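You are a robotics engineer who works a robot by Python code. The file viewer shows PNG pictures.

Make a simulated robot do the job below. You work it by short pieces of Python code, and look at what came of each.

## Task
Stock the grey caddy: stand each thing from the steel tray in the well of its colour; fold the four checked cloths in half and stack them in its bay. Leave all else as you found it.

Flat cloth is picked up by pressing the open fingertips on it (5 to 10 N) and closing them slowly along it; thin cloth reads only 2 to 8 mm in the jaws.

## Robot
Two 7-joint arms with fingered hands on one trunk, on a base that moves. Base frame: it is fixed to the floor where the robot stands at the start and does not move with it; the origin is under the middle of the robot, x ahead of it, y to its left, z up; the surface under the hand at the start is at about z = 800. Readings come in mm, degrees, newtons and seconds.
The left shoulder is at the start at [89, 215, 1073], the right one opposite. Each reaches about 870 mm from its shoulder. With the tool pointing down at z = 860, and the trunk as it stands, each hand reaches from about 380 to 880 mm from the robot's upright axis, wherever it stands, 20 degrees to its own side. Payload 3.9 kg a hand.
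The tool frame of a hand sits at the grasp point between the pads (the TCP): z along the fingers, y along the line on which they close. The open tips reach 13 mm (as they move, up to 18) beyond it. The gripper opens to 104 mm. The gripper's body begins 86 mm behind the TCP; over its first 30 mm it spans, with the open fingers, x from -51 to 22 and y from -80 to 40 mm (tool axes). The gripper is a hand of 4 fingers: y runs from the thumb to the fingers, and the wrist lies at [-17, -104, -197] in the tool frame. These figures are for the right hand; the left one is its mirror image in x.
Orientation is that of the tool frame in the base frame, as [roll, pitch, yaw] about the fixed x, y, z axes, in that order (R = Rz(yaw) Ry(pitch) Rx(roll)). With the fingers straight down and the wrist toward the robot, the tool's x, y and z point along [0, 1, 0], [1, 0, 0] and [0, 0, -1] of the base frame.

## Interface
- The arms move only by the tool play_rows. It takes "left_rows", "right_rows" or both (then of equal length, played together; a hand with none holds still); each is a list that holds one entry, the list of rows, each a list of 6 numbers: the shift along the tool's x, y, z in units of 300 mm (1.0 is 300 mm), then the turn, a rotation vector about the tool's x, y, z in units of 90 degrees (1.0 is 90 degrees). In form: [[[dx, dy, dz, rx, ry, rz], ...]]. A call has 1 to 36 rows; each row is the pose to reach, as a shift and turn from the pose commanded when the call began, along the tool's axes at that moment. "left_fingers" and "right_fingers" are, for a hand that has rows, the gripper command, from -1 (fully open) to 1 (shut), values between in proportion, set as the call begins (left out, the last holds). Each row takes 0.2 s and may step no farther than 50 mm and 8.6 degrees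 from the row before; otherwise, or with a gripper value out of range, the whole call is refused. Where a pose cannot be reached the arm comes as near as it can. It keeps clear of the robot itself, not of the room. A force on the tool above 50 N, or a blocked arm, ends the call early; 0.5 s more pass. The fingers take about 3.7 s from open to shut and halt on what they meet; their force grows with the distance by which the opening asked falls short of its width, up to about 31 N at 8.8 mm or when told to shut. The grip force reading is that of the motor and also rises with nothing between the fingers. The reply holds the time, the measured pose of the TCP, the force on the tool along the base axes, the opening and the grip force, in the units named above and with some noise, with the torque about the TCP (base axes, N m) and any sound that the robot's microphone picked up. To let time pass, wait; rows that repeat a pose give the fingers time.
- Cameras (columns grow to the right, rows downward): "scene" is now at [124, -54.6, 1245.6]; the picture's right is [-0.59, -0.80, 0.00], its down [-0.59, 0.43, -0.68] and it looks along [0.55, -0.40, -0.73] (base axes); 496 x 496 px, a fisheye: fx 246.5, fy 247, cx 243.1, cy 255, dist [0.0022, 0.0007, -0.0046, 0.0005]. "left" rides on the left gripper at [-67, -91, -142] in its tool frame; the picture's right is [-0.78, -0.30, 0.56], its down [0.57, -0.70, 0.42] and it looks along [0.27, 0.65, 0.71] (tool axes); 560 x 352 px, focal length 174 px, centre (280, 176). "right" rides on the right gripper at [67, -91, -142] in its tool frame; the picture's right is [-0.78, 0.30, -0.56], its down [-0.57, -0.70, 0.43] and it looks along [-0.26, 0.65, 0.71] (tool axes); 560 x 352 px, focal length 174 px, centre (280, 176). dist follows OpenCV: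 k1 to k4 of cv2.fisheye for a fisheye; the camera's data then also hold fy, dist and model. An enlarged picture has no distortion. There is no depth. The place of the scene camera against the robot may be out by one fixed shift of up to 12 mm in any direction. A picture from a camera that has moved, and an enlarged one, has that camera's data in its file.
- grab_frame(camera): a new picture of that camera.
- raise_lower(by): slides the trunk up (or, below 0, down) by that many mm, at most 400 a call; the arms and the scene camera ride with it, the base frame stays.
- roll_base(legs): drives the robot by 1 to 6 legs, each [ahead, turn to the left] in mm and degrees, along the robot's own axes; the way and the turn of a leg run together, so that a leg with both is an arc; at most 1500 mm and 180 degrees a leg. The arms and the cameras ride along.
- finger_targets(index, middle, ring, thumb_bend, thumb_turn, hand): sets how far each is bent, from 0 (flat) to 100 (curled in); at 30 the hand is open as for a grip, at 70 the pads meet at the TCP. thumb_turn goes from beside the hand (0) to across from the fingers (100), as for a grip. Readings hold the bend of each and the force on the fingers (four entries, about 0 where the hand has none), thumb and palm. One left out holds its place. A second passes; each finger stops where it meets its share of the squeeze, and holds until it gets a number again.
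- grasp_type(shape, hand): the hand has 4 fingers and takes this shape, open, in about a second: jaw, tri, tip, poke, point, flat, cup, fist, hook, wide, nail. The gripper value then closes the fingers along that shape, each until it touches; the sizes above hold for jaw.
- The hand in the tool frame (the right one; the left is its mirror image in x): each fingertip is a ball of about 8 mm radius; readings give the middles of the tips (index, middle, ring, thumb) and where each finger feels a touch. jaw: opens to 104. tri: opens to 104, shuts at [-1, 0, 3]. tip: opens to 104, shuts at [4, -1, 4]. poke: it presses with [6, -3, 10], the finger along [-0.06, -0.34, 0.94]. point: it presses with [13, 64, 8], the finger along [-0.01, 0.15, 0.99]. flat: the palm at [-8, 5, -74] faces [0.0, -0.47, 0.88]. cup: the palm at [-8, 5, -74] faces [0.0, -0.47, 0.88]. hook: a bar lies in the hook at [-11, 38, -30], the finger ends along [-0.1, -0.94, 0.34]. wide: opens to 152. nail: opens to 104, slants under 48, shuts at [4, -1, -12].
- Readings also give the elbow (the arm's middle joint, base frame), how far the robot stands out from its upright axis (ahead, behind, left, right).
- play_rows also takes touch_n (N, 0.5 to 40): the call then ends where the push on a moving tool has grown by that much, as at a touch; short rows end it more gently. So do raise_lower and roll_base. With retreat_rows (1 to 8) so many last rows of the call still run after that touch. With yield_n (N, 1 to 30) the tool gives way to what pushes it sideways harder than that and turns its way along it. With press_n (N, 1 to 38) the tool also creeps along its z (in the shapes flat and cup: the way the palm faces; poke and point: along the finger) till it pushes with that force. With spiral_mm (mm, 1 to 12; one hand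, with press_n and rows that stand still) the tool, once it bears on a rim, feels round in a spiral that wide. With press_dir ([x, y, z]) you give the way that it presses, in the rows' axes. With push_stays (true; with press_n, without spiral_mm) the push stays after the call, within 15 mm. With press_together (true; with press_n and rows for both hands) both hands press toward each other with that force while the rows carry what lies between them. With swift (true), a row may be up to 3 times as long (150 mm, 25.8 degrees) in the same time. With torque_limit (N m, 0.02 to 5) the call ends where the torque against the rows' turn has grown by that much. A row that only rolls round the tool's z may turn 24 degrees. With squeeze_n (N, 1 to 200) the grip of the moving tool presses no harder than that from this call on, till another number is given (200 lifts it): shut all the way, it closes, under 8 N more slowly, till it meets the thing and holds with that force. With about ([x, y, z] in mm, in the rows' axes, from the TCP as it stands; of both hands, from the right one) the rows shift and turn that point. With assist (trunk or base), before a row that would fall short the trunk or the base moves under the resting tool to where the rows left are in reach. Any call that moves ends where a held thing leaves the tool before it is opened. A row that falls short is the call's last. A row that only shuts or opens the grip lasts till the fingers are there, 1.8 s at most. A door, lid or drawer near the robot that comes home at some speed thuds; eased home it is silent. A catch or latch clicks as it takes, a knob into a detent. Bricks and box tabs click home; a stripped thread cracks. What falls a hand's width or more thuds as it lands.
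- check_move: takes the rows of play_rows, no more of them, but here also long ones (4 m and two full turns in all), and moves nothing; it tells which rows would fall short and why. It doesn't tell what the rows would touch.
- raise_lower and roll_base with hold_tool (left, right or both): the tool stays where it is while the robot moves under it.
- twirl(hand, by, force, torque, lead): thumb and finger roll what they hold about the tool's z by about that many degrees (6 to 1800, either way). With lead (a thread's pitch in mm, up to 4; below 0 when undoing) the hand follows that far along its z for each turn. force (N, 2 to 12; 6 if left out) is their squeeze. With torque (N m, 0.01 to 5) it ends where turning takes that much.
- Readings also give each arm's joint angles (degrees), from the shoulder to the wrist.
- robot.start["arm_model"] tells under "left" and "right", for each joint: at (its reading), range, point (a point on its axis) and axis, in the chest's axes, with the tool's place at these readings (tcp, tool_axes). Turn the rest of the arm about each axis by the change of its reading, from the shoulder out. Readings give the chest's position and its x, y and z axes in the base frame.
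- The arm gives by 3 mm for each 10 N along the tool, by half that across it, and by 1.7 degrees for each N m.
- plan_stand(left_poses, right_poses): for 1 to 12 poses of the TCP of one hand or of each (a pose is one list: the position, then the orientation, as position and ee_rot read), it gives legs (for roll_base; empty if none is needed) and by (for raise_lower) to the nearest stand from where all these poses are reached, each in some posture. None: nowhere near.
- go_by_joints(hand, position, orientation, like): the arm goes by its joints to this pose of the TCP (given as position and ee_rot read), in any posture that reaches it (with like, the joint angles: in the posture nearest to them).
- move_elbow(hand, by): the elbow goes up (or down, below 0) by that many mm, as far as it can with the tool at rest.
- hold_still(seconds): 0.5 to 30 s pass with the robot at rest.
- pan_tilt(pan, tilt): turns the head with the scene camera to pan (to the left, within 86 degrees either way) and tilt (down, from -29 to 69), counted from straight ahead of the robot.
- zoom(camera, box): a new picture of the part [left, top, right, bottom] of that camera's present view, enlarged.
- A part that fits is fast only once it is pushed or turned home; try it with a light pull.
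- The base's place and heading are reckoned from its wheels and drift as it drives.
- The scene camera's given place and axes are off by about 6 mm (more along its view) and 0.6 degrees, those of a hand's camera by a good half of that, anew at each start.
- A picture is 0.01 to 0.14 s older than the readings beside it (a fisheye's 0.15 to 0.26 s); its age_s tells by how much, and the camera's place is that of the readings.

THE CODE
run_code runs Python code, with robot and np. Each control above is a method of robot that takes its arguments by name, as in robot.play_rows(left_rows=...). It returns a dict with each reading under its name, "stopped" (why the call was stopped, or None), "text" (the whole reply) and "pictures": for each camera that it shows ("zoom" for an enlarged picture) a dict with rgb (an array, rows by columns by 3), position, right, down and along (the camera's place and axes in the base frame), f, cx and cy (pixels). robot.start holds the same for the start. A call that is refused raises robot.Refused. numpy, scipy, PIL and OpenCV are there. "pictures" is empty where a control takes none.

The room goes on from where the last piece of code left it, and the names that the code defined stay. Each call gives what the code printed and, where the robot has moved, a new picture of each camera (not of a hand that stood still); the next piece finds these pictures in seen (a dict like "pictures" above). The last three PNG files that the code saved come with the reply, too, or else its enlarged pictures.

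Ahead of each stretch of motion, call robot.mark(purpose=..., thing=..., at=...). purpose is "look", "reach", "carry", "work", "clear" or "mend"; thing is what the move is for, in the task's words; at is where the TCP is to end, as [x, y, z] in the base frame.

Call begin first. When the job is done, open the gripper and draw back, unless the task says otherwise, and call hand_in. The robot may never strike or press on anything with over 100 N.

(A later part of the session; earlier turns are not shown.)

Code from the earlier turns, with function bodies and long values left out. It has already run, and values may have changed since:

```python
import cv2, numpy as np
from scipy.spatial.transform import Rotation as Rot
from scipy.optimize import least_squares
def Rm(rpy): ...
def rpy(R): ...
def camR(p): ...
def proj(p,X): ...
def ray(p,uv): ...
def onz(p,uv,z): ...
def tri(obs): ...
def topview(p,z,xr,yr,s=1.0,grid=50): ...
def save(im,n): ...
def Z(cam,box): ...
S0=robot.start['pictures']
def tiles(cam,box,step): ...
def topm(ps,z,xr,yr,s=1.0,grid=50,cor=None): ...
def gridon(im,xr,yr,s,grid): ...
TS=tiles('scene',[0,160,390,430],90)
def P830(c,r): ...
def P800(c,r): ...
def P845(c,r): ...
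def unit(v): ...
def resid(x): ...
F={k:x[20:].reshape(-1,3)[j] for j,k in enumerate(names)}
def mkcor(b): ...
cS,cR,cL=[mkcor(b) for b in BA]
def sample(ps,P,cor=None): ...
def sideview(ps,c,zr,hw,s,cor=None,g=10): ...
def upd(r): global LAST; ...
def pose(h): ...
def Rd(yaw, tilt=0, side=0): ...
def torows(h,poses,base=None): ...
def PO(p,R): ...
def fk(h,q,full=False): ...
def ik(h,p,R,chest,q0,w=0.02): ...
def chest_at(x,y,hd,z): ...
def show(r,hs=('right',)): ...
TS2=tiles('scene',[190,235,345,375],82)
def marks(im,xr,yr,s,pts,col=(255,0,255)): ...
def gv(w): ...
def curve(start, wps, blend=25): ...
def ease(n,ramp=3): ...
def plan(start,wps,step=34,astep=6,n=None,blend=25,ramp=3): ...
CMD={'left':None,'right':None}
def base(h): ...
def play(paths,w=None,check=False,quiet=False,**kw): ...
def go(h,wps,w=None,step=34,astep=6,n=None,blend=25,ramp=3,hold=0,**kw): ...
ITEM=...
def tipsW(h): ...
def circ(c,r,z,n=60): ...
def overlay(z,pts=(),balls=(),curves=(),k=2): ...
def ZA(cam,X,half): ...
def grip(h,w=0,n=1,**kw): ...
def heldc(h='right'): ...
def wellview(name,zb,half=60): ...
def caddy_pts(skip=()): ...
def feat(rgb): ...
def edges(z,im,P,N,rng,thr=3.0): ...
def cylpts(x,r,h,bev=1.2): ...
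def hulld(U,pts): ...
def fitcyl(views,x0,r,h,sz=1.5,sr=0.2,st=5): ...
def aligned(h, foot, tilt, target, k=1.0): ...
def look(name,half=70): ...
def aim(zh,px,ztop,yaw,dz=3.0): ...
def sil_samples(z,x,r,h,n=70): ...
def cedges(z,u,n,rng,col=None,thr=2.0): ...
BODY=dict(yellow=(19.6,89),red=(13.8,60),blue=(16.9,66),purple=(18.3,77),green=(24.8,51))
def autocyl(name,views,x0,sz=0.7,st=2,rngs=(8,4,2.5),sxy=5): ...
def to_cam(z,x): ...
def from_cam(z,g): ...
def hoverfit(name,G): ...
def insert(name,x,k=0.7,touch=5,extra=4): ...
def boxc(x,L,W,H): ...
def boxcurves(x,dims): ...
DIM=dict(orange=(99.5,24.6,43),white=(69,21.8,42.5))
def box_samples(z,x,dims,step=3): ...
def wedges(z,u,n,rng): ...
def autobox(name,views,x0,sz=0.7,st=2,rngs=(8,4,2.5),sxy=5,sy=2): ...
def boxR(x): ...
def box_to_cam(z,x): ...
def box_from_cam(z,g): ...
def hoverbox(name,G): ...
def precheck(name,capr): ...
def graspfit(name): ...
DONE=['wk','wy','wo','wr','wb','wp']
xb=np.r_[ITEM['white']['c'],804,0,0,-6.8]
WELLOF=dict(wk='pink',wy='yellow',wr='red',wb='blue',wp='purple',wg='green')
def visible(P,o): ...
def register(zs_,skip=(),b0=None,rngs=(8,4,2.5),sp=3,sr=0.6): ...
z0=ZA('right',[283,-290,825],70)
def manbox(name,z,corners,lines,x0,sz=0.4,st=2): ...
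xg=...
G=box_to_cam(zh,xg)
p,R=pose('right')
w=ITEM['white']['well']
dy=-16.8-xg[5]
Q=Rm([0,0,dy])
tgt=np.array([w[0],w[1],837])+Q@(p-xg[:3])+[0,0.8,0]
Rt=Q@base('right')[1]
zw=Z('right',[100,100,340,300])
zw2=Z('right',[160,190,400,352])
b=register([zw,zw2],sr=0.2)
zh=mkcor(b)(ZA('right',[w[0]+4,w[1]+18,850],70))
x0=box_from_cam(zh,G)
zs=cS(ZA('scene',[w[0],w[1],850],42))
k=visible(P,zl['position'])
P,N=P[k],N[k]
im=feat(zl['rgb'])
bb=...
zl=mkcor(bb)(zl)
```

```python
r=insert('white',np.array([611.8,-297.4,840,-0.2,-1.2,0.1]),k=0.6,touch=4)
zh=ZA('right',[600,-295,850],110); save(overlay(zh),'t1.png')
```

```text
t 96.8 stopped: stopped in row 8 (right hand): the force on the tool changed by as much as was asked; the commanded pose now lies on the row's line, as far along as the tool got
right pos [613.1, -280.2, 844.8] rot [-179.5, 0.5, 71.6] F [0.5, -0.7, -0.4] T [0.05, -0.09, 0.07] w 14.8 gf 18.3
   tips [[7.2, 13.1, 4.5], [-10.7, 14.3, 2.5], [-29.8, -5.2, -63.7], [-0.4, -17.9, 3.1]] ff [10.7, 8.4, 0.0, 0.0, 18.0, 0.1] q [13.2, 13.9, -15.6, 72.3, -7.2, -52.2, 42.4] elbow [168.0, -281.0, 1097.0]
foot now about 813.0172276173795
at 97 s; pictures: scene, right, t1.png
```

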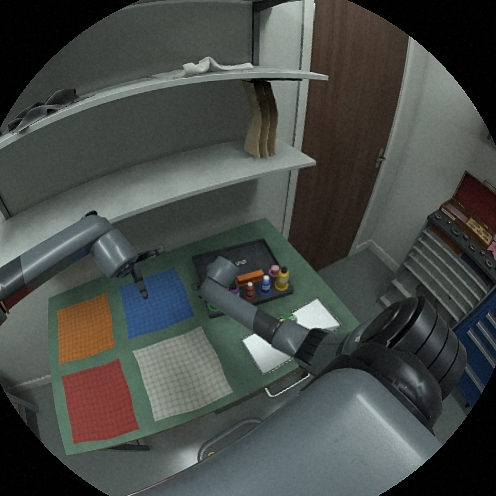

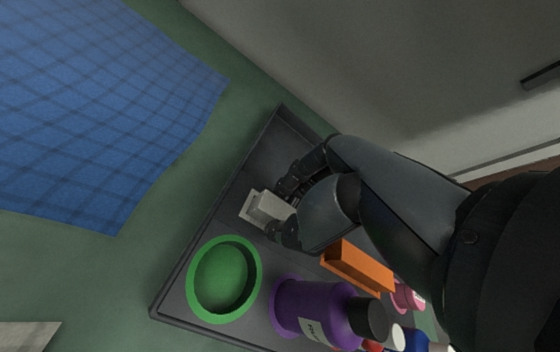

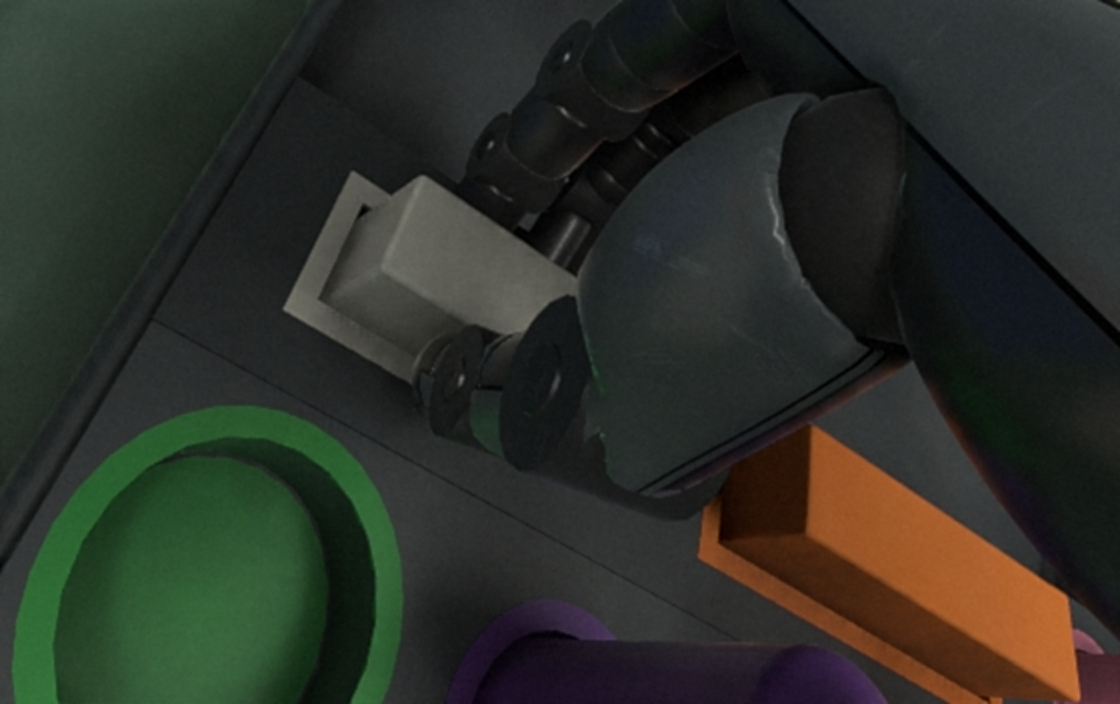

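```python
DONE=['wk','wy','wo','wr','wb','wp','ww']
robot.mark(purpose='clear',thing='white block',at=[613,-275,940])
r=grip('right',36,quiet=True)
p,R=base('right')
robot.mark(purpose='reach',thing='green tin',at=[346,-402,843])
ps=plan(base('right'),[(p+[0,4,92],Rd(-14),25),([450,-300,942],Rd(-10),50),([345.8,-401.8,910],Rd(-7),20),([345.8,-401.8,876],Rd(-7))])
k=next(i for i,q in enumerate(ps) if q[0][2]>925)
r=play({'right':ps[:k+1]},quiet=True); r=play({'right':ps[k+1:]},w=70)
b=precheck('green',24.8)
```

```text
t 102.3 stopped: None
right pos [345.6, -399.7, 876.2] rot [179.9, -0.1, 82.9] F [0.0, -0.3, -0.1] T [0.04, -0.01, 0.03] w 68.8 gf 0.1
   tips [[11.5, 41.8, 4.1], [-10.6, 42.8, 3.5], [-29.5, -7.0, -54.6], [0.1, -44.5, 3.8]] ff [0.0, 0.0, 0.1, 0.0, 0.1, 0.0] q [-38.2, 28.6, -0.8, 118.9, 17.0, -42.4, 14.8] elbow [-95.1, -347.0, 1156.1]
reg [ 1.68 -2.31  1.36 -0.32  0.12  0.06] n 146 med 0.31
at 102 s; pictures: scene, right, t1.png, t2.png
```

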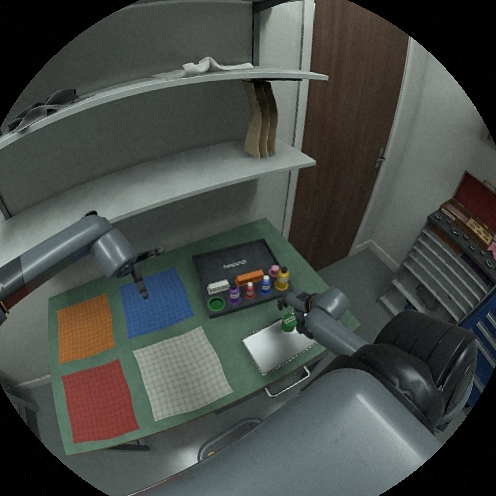

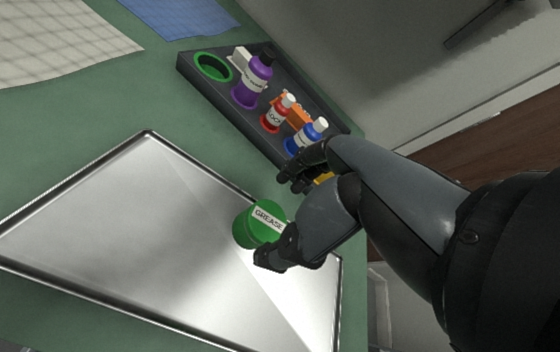

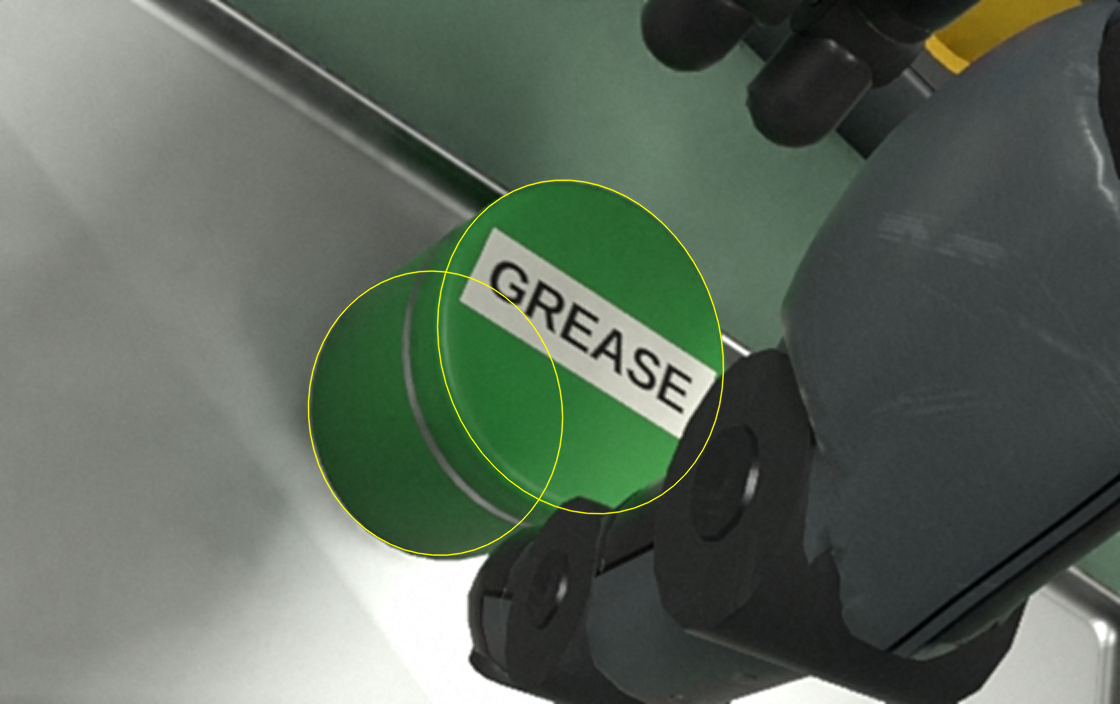

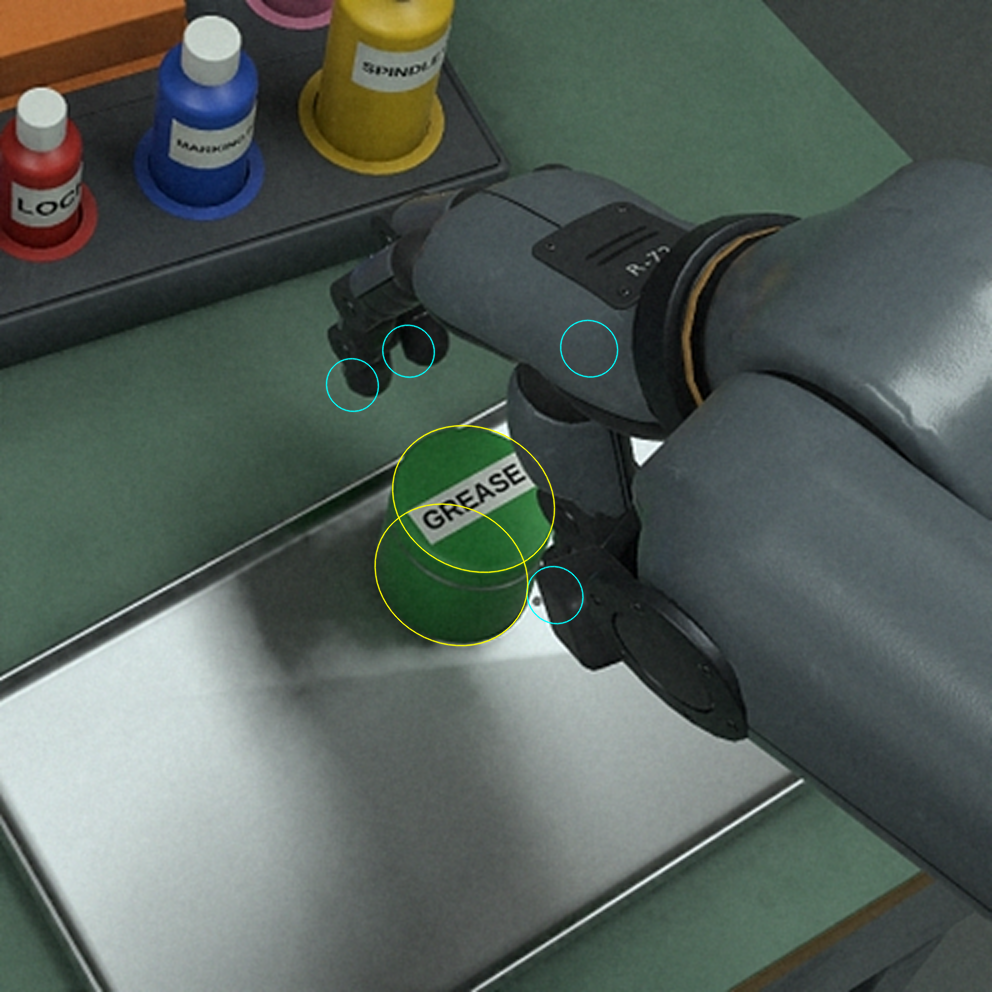

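```python
def base(h):
    p,R=pose(h)
    if CMD[h] is None: return p,R
    e=np.linalg.norm(CMD[h][0]-p); a=np.degrees(Rot.from_matrix(CMD[h][1]@R.T).magnitude())
    return (CMD[h][0] if e<1.1 else p),(CMD[h][1] if a<0.5 else R)
r=go('right',[([345.8,-402,841],Rd(-7))],step=18,ramp=1.5,quiet=True)
r=grip('right',0,squeeze_n=18); print(heldc())
BODY['green']=(24.8,49.5)
G,xg=graspfit('green')
assert r['right_finger_force']>6 and r['right_grip_width']>30
off=pose('right')[0]-xg[:3]; w=ITEM['green']['well']; tgt=np.array([w[0],w[1],837.5])+off+[-1,2.0,0]; print(off,tgt)
robot.mark(purpose='carry',thing='green tin',at=[float(v) for v in tgt-[0,0,25]])
r=go('right',[([348,-398,893],Rd(-7),30),([425,-250,898],Rd(-7),50),([tgt[0]-3,tgt[1]+4,897],Rd(-7),16),(tgt,Rd(-7))])
zw=Z('right',[130,110,370,300]); zw2=Z('right',[160,190,400,352]); b=register([zw,zw2],sr=0.2)
zh=mkcor(b)(ZA('right',[w[0],w[1],858],70)); x0=from_cam(zh,G); print('carried',x0,w)
zl=mkcor(bb)(cL(ZA('left',[w[0]+10,w[1]-10,845],55)))
x,ims=autocyl('green',[zh,zl],x0,sz=1.0,st=1.5); save(ims[0],'t2.png'); save(ims[1],'t3.png')
```

```text
t 105.3 stopped: None
right pos [345.3, -402.2, 840.6] rot [-180.0, -0.1, 82.9] F [-0.5, -0.3, -0.4] T [0.06, -0.05, 0.03] w 40.8 gf 17.8
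   tips [[8.9, 26.8, 3.9], [-11.0, 26.0, 4.1], [-29.5, -6.9, -60.4], [-1.0, -32.7, 3.8]] ff [9.3, 7.7, 0.0, 0.0, 17.2, 0.0] q [-36.1, 27.0, -2.4, 112.2, 16.1, -38.0, 13.5] elbow [-86.1, -341.0, 1146.1]
(array([ 0.1 , -2.31]), np.float64(30.409946278422257))
reg [ 1.51 -2.63  1.45 -0.33  0.12  0.03] n 158 med 0.31
cyl [ 343.04 -406.45  804.61    0.35    1.41   25.11] [73] med 0.27
[ 2.26  4.25 35.99] [ 557.86 -243.77  873.49]
t 108.5 stopped: None
right pos [559.0, -245.2, 873.1] rot [-180.0, -0.4, 82.7] F [-0.1, -0.2, -1.1] T [0.02, -0.01, 0.02] w 39.6 gf 18.1
   tips [[8.9, 26.8, 3.9], [-11.0, 26.0, 4.1], [-30.5, -4.1, -65.6], [-0.3, -30.4, 2.7]] ff [9.3, 7.3, 0.0, 0.0, 16.6, 0.1] q [1.5, 11.7, -14.4, 91.7, -3.9, -56.1, 27.1] elbow [107.1, -274.0, 1081.2]
reg [ 2.79 -4.87 -0.6  -0.25  0.06 -0.14] n 150 med 0.3
carried [ 558.05 -251.25  835.04    0.77    1.31] [ 556.6  -250.01]
cyl [ 557.28 -250.48  836.77   -1.16    0.42   24.98] [74, 69] med 0.52
at 109 s; pictures: scene, right, t1.png, t2.png, t3.png
```

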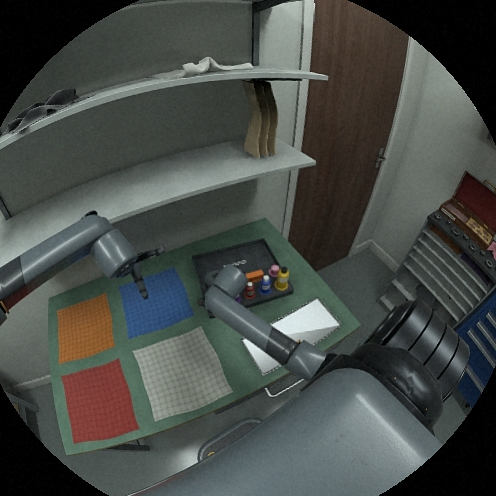

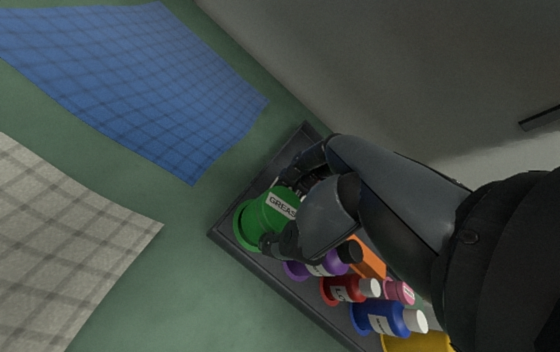

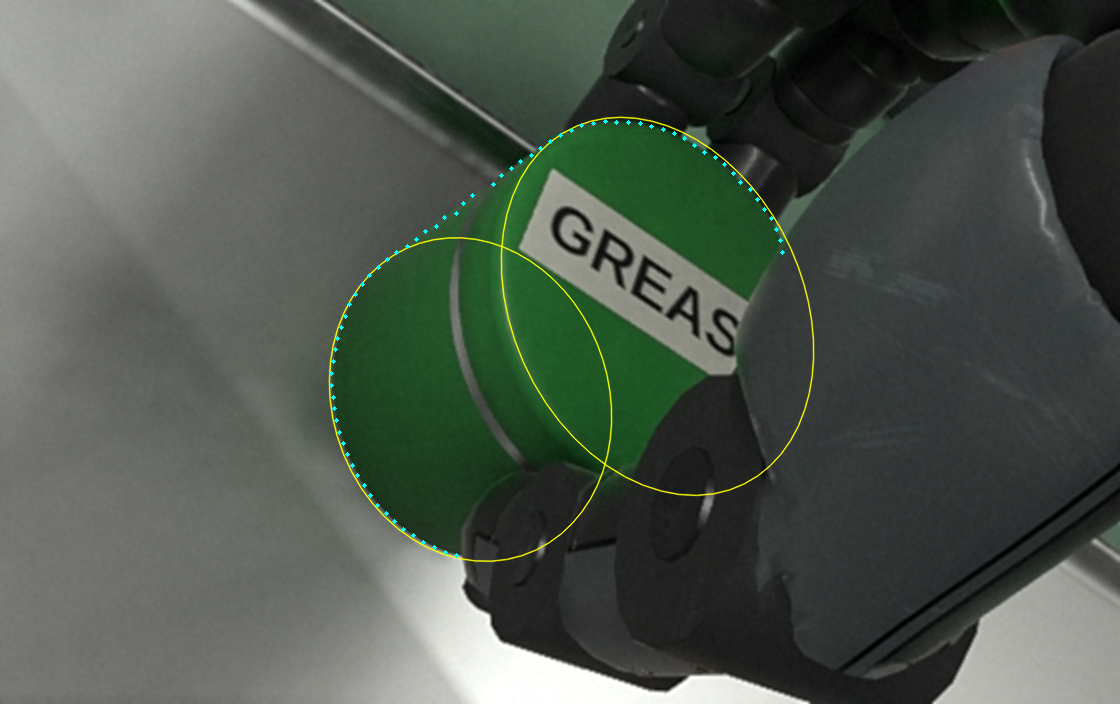

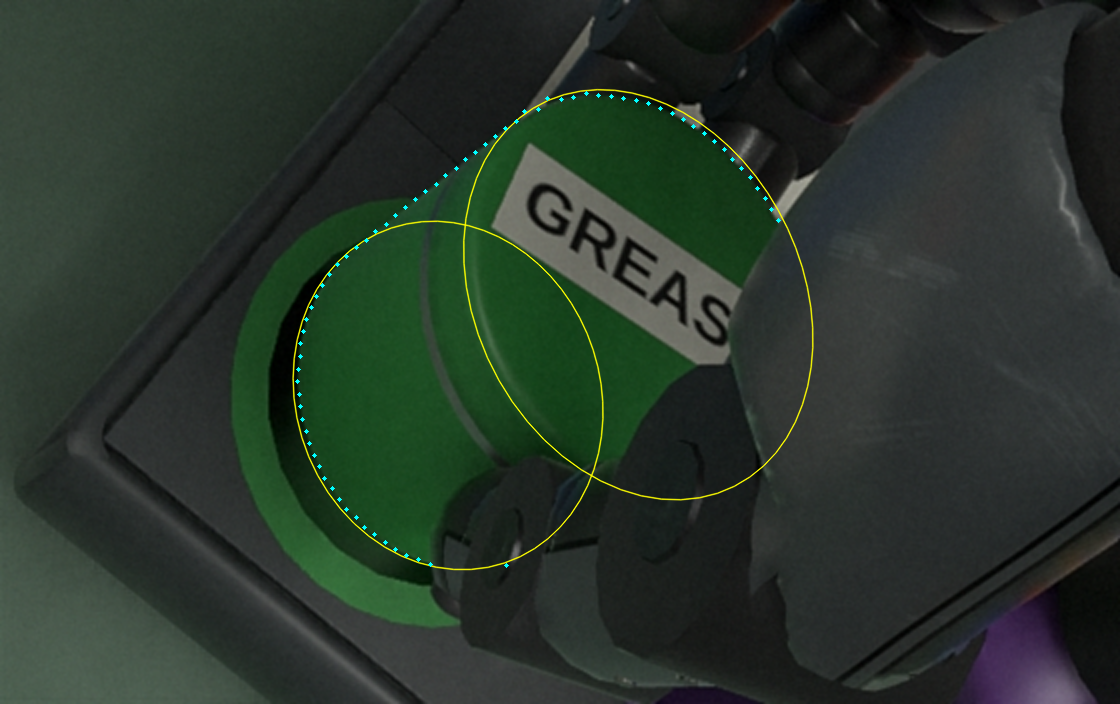

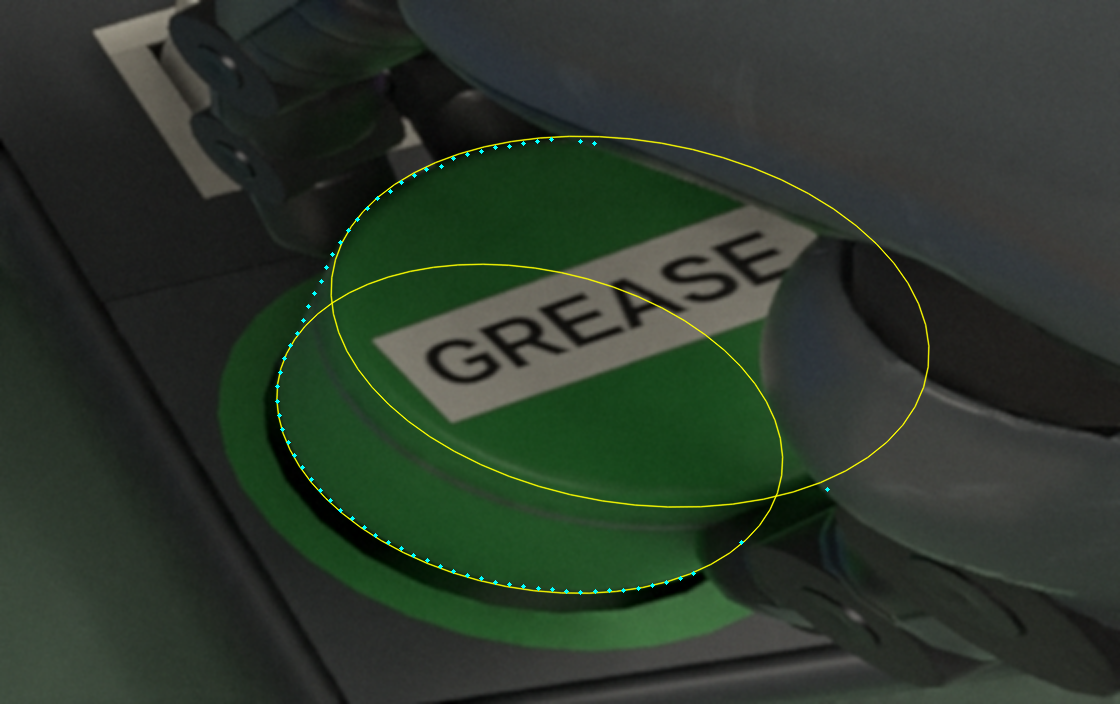

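```python
r=insert('green',np.array([557.4,-250.6,837,-0.4,0.7]),k=0.6,touch=5)
zh=ZA('right',[556,-250,850],90); save(overlay(zh),'t1.png')
```

```text
t 110.7 stopped: stopped in row 7 (right hand): the force on the tool changed by as much as was asked; the commanded pose now lies on the row's line, as far along as the tool got
right pos [557.6, -244.3, 849.2] rot [179.7, -0.5, 82.7] F [0.7, -0.4, 0.2] T [0.04, -0.04, 0.02] w 39.6 gf 17.8
   tips [[8.9, 26.8, 3.9], [-11.0, 26.0, 4.1], [-30.5, -4.1, -65.6], [0.4, -31.1, 3.1]] ff [9.6, 7.7, 0.1, 0.0, 16.5, 0.0] q [1.4, 11.0, -14.7, 87.5, -5.1, -51.7, 27.9] elbow [106.2, -271.0, 1080.9]
foot now about 813.0669389333307
at 111 s; pictures: scene, right, t1.png
```

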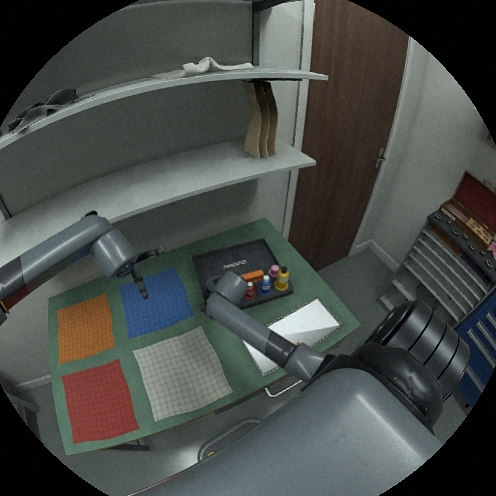

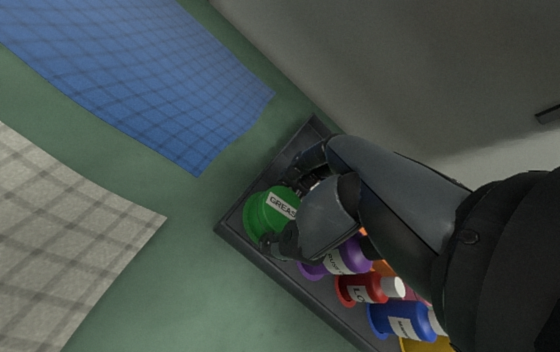

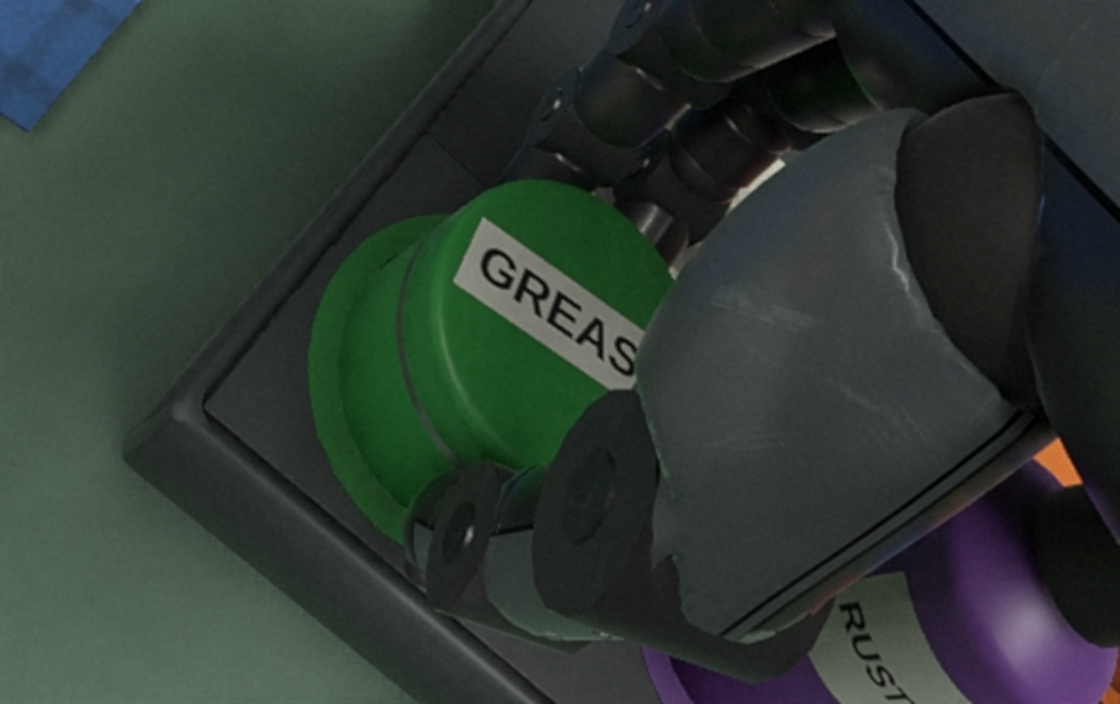

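```python
sc=cS(robot.grab_frame(camera='scene')['pictures']['scene'])
z=cS(Z('scene',[130,340,330,496])); save(overlay(z),'t1.png')
for uv in [(190,452),(230,422),(265,410),(300,385),(150,480)]:
    print(uv,ray(sc,uv),onz(sc,uv,1350),onz(sc,uv,800),onz(sc,uv,250))
xr,yr=(520,860),(-640,-200)
save(topm(TS2,830,xr,yr,2.5,grid=20,cor=cS),'t2.png')
save(topm([sc],800,(100,1050),(-760,560),0.8),'t3.png')
```

```text
(190, 452) [ 0.07  0.19 -0.98] [ 141.58   -7.94 1350.  ] [182.38  97.11 800.  ] [223.18 202.16 250.  ]
(230, 422) [ 0.09 -0.01 -1.  ] [ 146.11  -52.92 1350.  ] [197.79 -55.78 800.  ] [249.47 -58.64 250.  ]
(265, 410) [ 0.05 -0.14 -0.99] [ 136.88  -84.05 1350.  ] [ 166.4 -161.6  800. ] [ 195.93 -239.16  250.  ]
(300, 385) [ 0.04 -0.3  -0.95] [ 134.97 -123.94 1350.  ] [ 159.94 -297.23  800.  ] [ 184.9  -470.51  250.  ]
(150, 480) [ 0.04  0.37 -0.93] [ 135.07   39.1  1350.  ] [160.26 257.   800.  ] [185.44 474.9  250.  ]
at 111 s; pictures: t1.png, t2.png, t3.png
```

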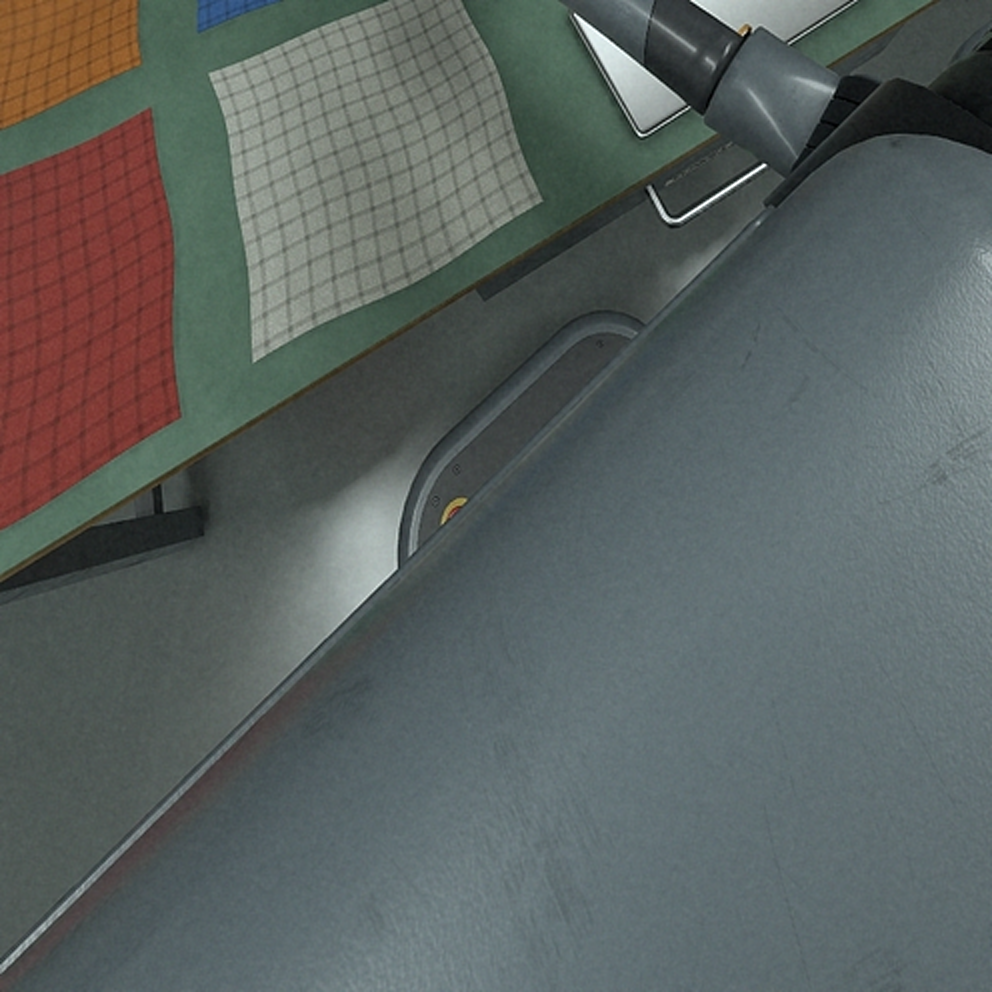

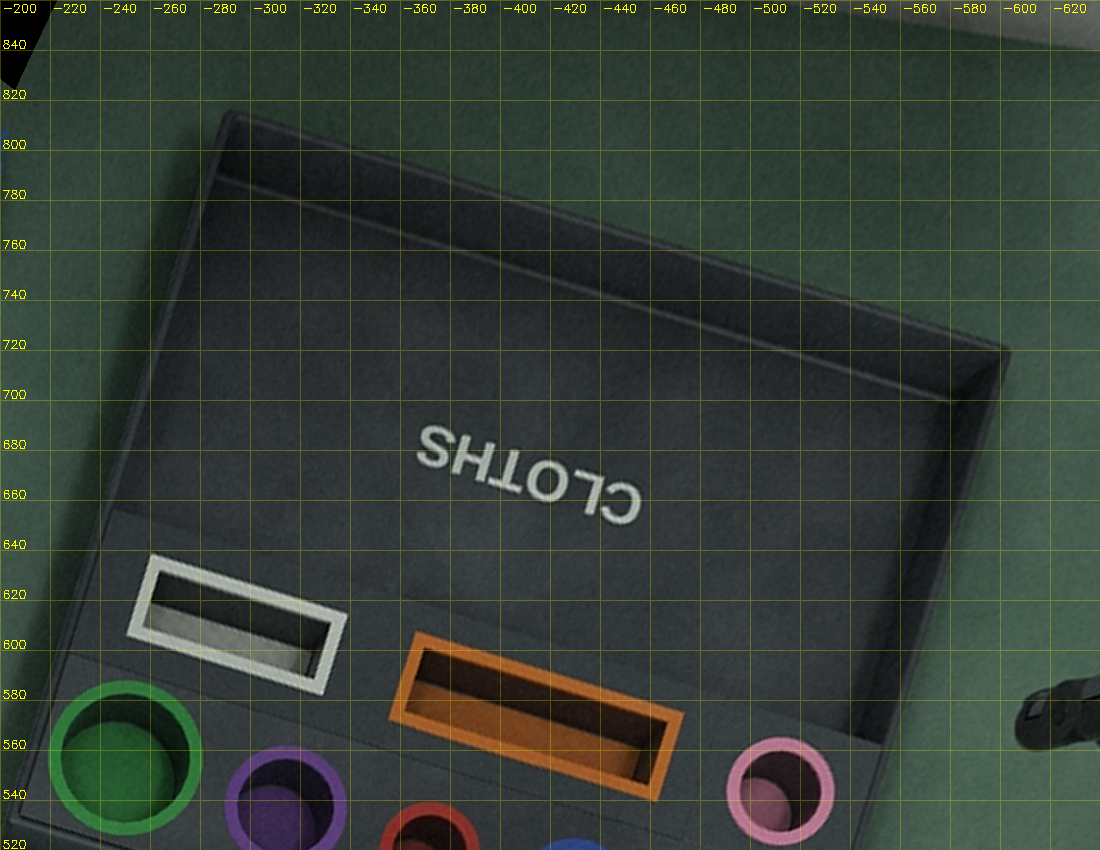

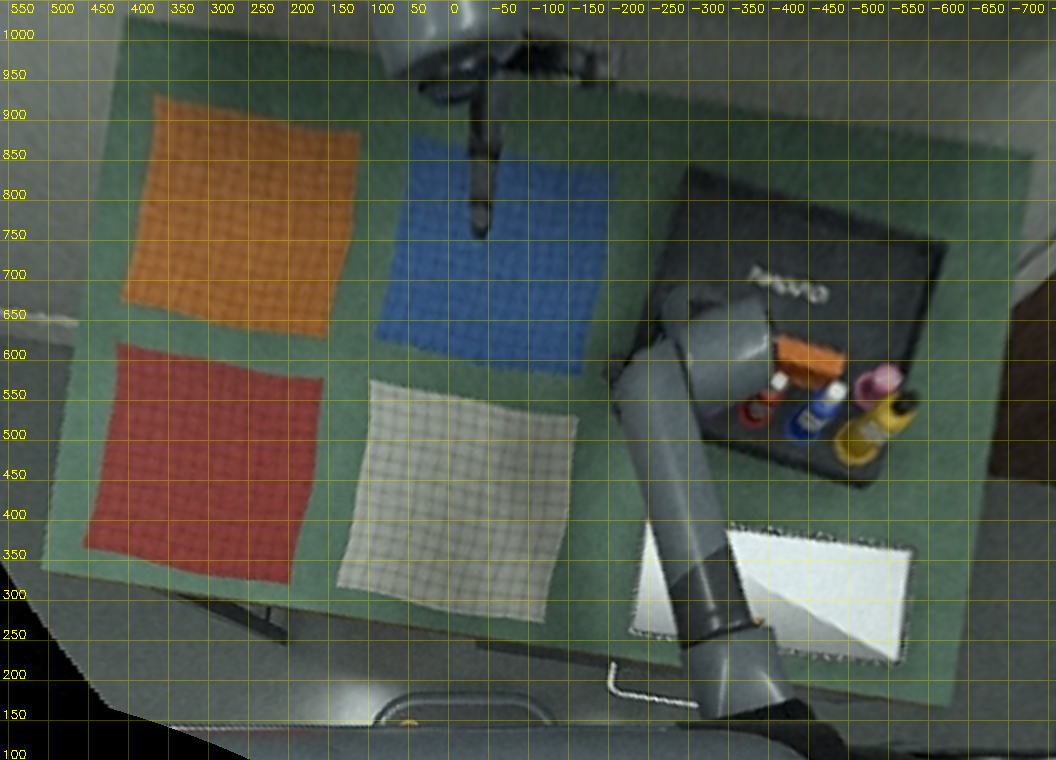

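```python
def chk(h,poses):
    r=robot.check_move(**{h+'_rows':torows(h,poses)}); return r['text'].split('\n')[0]
def Rz_(zax,yax):
    z=unit(zax); y=unit(np.array(yax,float)-z*(z@np.array(yax,float))); return np.array([np.cross(y,z),y,z]).T
Rp=Rz_([-0.7,-0.3,-0.6],[0.2,-1,0])
for z in (1250,1100,950,850):
    for xx in (200,140,100,60,20):
        print(z,xx,chk('left',[(np.array([400,0,z+30.]),Rp),(np.array([xx,0,z*1.]),Rp)])[:230])
```

```text
1250 200 left hand would fall short: row 1, 2 (row 1: joint 7 at its end (1 is at the shoulder); short by 85.0 mm and 26.0 degrees; another posture of the arm reaches the last pose; with assist the robot looks for a place from which the ro
1250 140 left hand would fall short: row 1, 2 (row 1: joint 7 at its end (1 is at the shoulder); short by 85.0 mm and 26.0 degrees; the last pose is in reach with the trunk moved by 100.0 mm; with assist the robot looks for a place from wh
1250 100 left hand would fall short: row 1, 2 (row 1: joint 7 at its end (1 is at the shoulder); short by 85.0 mm and 26.0 degrees; the last pose is in reach with the trunk moved by -250.0 mm; with assist the robot looks for a place from w
1250 60 left hand would fall short: row 1, 2 (row 1: joint 7 at its end (1 is at the shoulder); short by 85.0 mm and 26.0 degrees; the last pose is in reach with the trunk moved by -250.0 mm; with assist the robot looks for a place from w
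1250 20 left hand would fall short: row 1, 2 (row 1: joint 7 at its end (1 is at the shoulder); short by 85.0 mm and 26.0 degrees; the last pose is in reach with the trunk moved by -450.0 mm; with assist the robot looks for a place from w
1100 200 left hand would fall short: row 1, 2 (row 1: joint 7 at its end (1 is at the shoulder); short by 89.0 mm and 36.0 degrees; another posture of the arm reaches the last pose; with assist the robot looks for a place from which the ro
1100 140 left hand would fall short: row 1, 2 (row 1: joint 7 at its end (1 is at the shoulder); short by 89.0 mm and 36.0 degrees; another posture of the arm reaches the last pose; with assist the robot looks for a place from which the ro
1100 100 left hand would fall short: row 1, 2 (row 1: joint 7 at its end (1 is at the shoulder); short by 89.0 mm and 36.0 degrees; the last pose is in reach with the trunk moved by 100.0 mm; with assist the robot looks for a place from wh
1100 60 left hand would fall short: row 1, 2 (row 1: joint 7 at its end (1 is at the shoulder); short by 89.0 mm and 36.0 degrees; the last pose is in reach with the trunk moved by 100.0 mm; with assist the robot looks for a place from wh
1100 20 left hand would fall short: row 1, 2 (row 1: joint 7 at its end (1 is at the shoulder); short by 89.0 mm and 36.0 degrees; the last pose is in reach with the trunk moved by 100.0 mm; with assist the robot looks for a place from wh
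950 200 left hand would fall short: row 1, 2 (row 1: joint 7 at its end (1 is at the shoulder); short by 108.0 mm and 41.0 degrees; another posture of the arm reaches the last pose; with assist the robot looks for a place from which the r
950 140 left hand would fall short: row 1, 2 (row 1: joint 7 at its end (1 is at the shoulder); short by 108.0 mm and 41.0 degrees; another posture of the arm reaches the last pose; with assist the robot looks for a place from which the r
950 100 left hand would fall short: row 1, 2 (row 1: joint 7 at its end (1 is at the shoulder); short by 108.0 mm and 41.0 degrees; another posture of the arm reaches the last pose; with assist the robot looks for a place from which the r
950 60 left hand would fall short: row 1, 2 (row 1: joint 7 at its end (1 is at the shoulder); short by 108.0 mm and 41.0 degrees; another posture of the arm reaches the last pose; with assist the robot looks for a place from which the r
950 20 left hand would fall short: row 1, 2 (row 1: joint 7 at its end (1 is at the shoulder); short by 108.0 mm and 41.0 degrees; another posture of the arm reaches the last pose; with assist the robot looks for a place from which the r
850 200 left hand would fall short: row 1, 2 (row 1: joint 7 at its end (1 is at the shoulder); short by 144.0 mm and 44.0 degrees; another posture of the arm reaches the last pose; with assist the robot looks for a place from which the r
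850 140 left hand would fall short: row 1, 2 (row 1: joint 7 at its end (1 is at the shoulder); short by 144.0 mm and 44.0 degrees; another posture of the arm reaches the last pose; with assist the robot looks for a place from which the r
850 100 left hand would fall short: row 1, 2 (row 1: joint 7 at its end (1 is at the shoulder); short by 144.0 mm and 44.0 degrees; another posture of the arm reaches the last pose; with assist the robot looks for a place from which the r
850 60 left hand would fall short: row 1, 2 (row 1: joint 7 at its end (1 is at the shoulder); short by 144.0 mm and 44.0 degrees; another posture of the arm reaches the last pose; with assist the robot looks for a place from which the r
850 20 left hand would fall short: row 1, 2 (row 1: joint 7 at its end (1 is at the shoulder); short by 144.0 mm and 44.0 degrees; another posture of the arm reaches the last pose; with assist the robot looks for a place from which the r
at 111 s; pictures: scene
```

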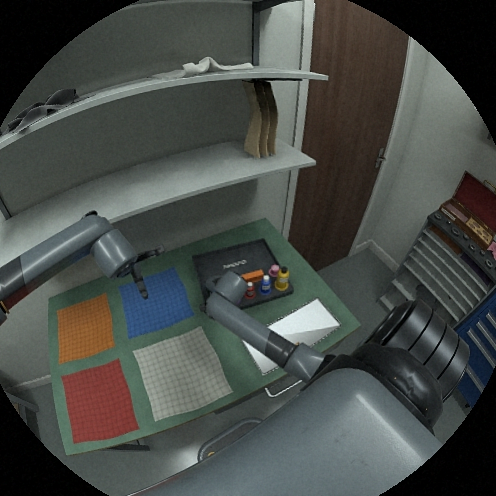

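```python
def free(h,p,R):
    t=chk(h,[(np.array(p,float),R)]); return ('every row' in t) or ('another posture' in t)
for z in (1130,1100,1070,1040,1010,950,880):
    print(z,[(xx,int(free('left',[xx,0,z],Rp))) for xx in (140,120,90,60,20,-20,-60,-100)])
```

```text
1130 [(140, 1), (120, 1), (90, 0), (60, 0), (20, 0), (-20, 0), (-60, 0), (-100, 0)]
1100 [(140, 1), (120, 1), (90, 0), (60, 0), (20, 0), (-20, 0), (-60, 0), (-100, 0)]
1070 [(140, 1), (120, 1), (90, 0), (60, 0), (20, 0), (-20, 0), (-60, 0), (-100, 0)]
1040 [(140, 1), (120, 1), (90, 1), (60, 1), (20, 1), (-20, 1), (-60, 0), (-100, 0)]
1010 [(140, 1), (120, 1), (90, 1), (60, 1), (20, 1), (-20, 1), (-60, 0), (-100, 0)]
950 [(140, 1), (120, 1), (90, 1), (60, 1), (20, 1), (-20, 1), (-60, 0), (-100, 0)]
880 [(140, 1), (120, 1), (90, 1), (60, 1), (20, 1), (-20, 1), (-60, 0), (-100, 0)]
at 111 s; pictures: scene
```

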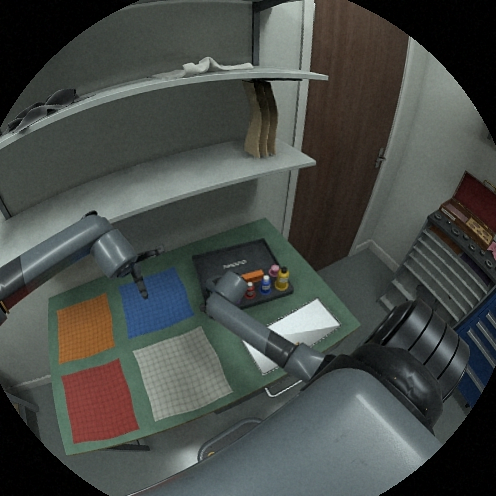

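```python
TC=tiles('scene',[45,265,240,450],82)
xr,yr=(250,650),(-190,480)
save(topm(TC,802,xr,yr,2,grid=0,cor=cS),'t1.png')
save(topm(TS,802,(560,950),(-230,440),2,grid=0,cor=cS),'t2.png')
# shelf front edge from the low and the high head position
zlo=S0['scene']; 
save(topm([sc],1241,(520,1000),(-760,700),0.7),'t3.png')
```

```text
at 111 s; pictures: t1.png, t2.png, t3.png
```

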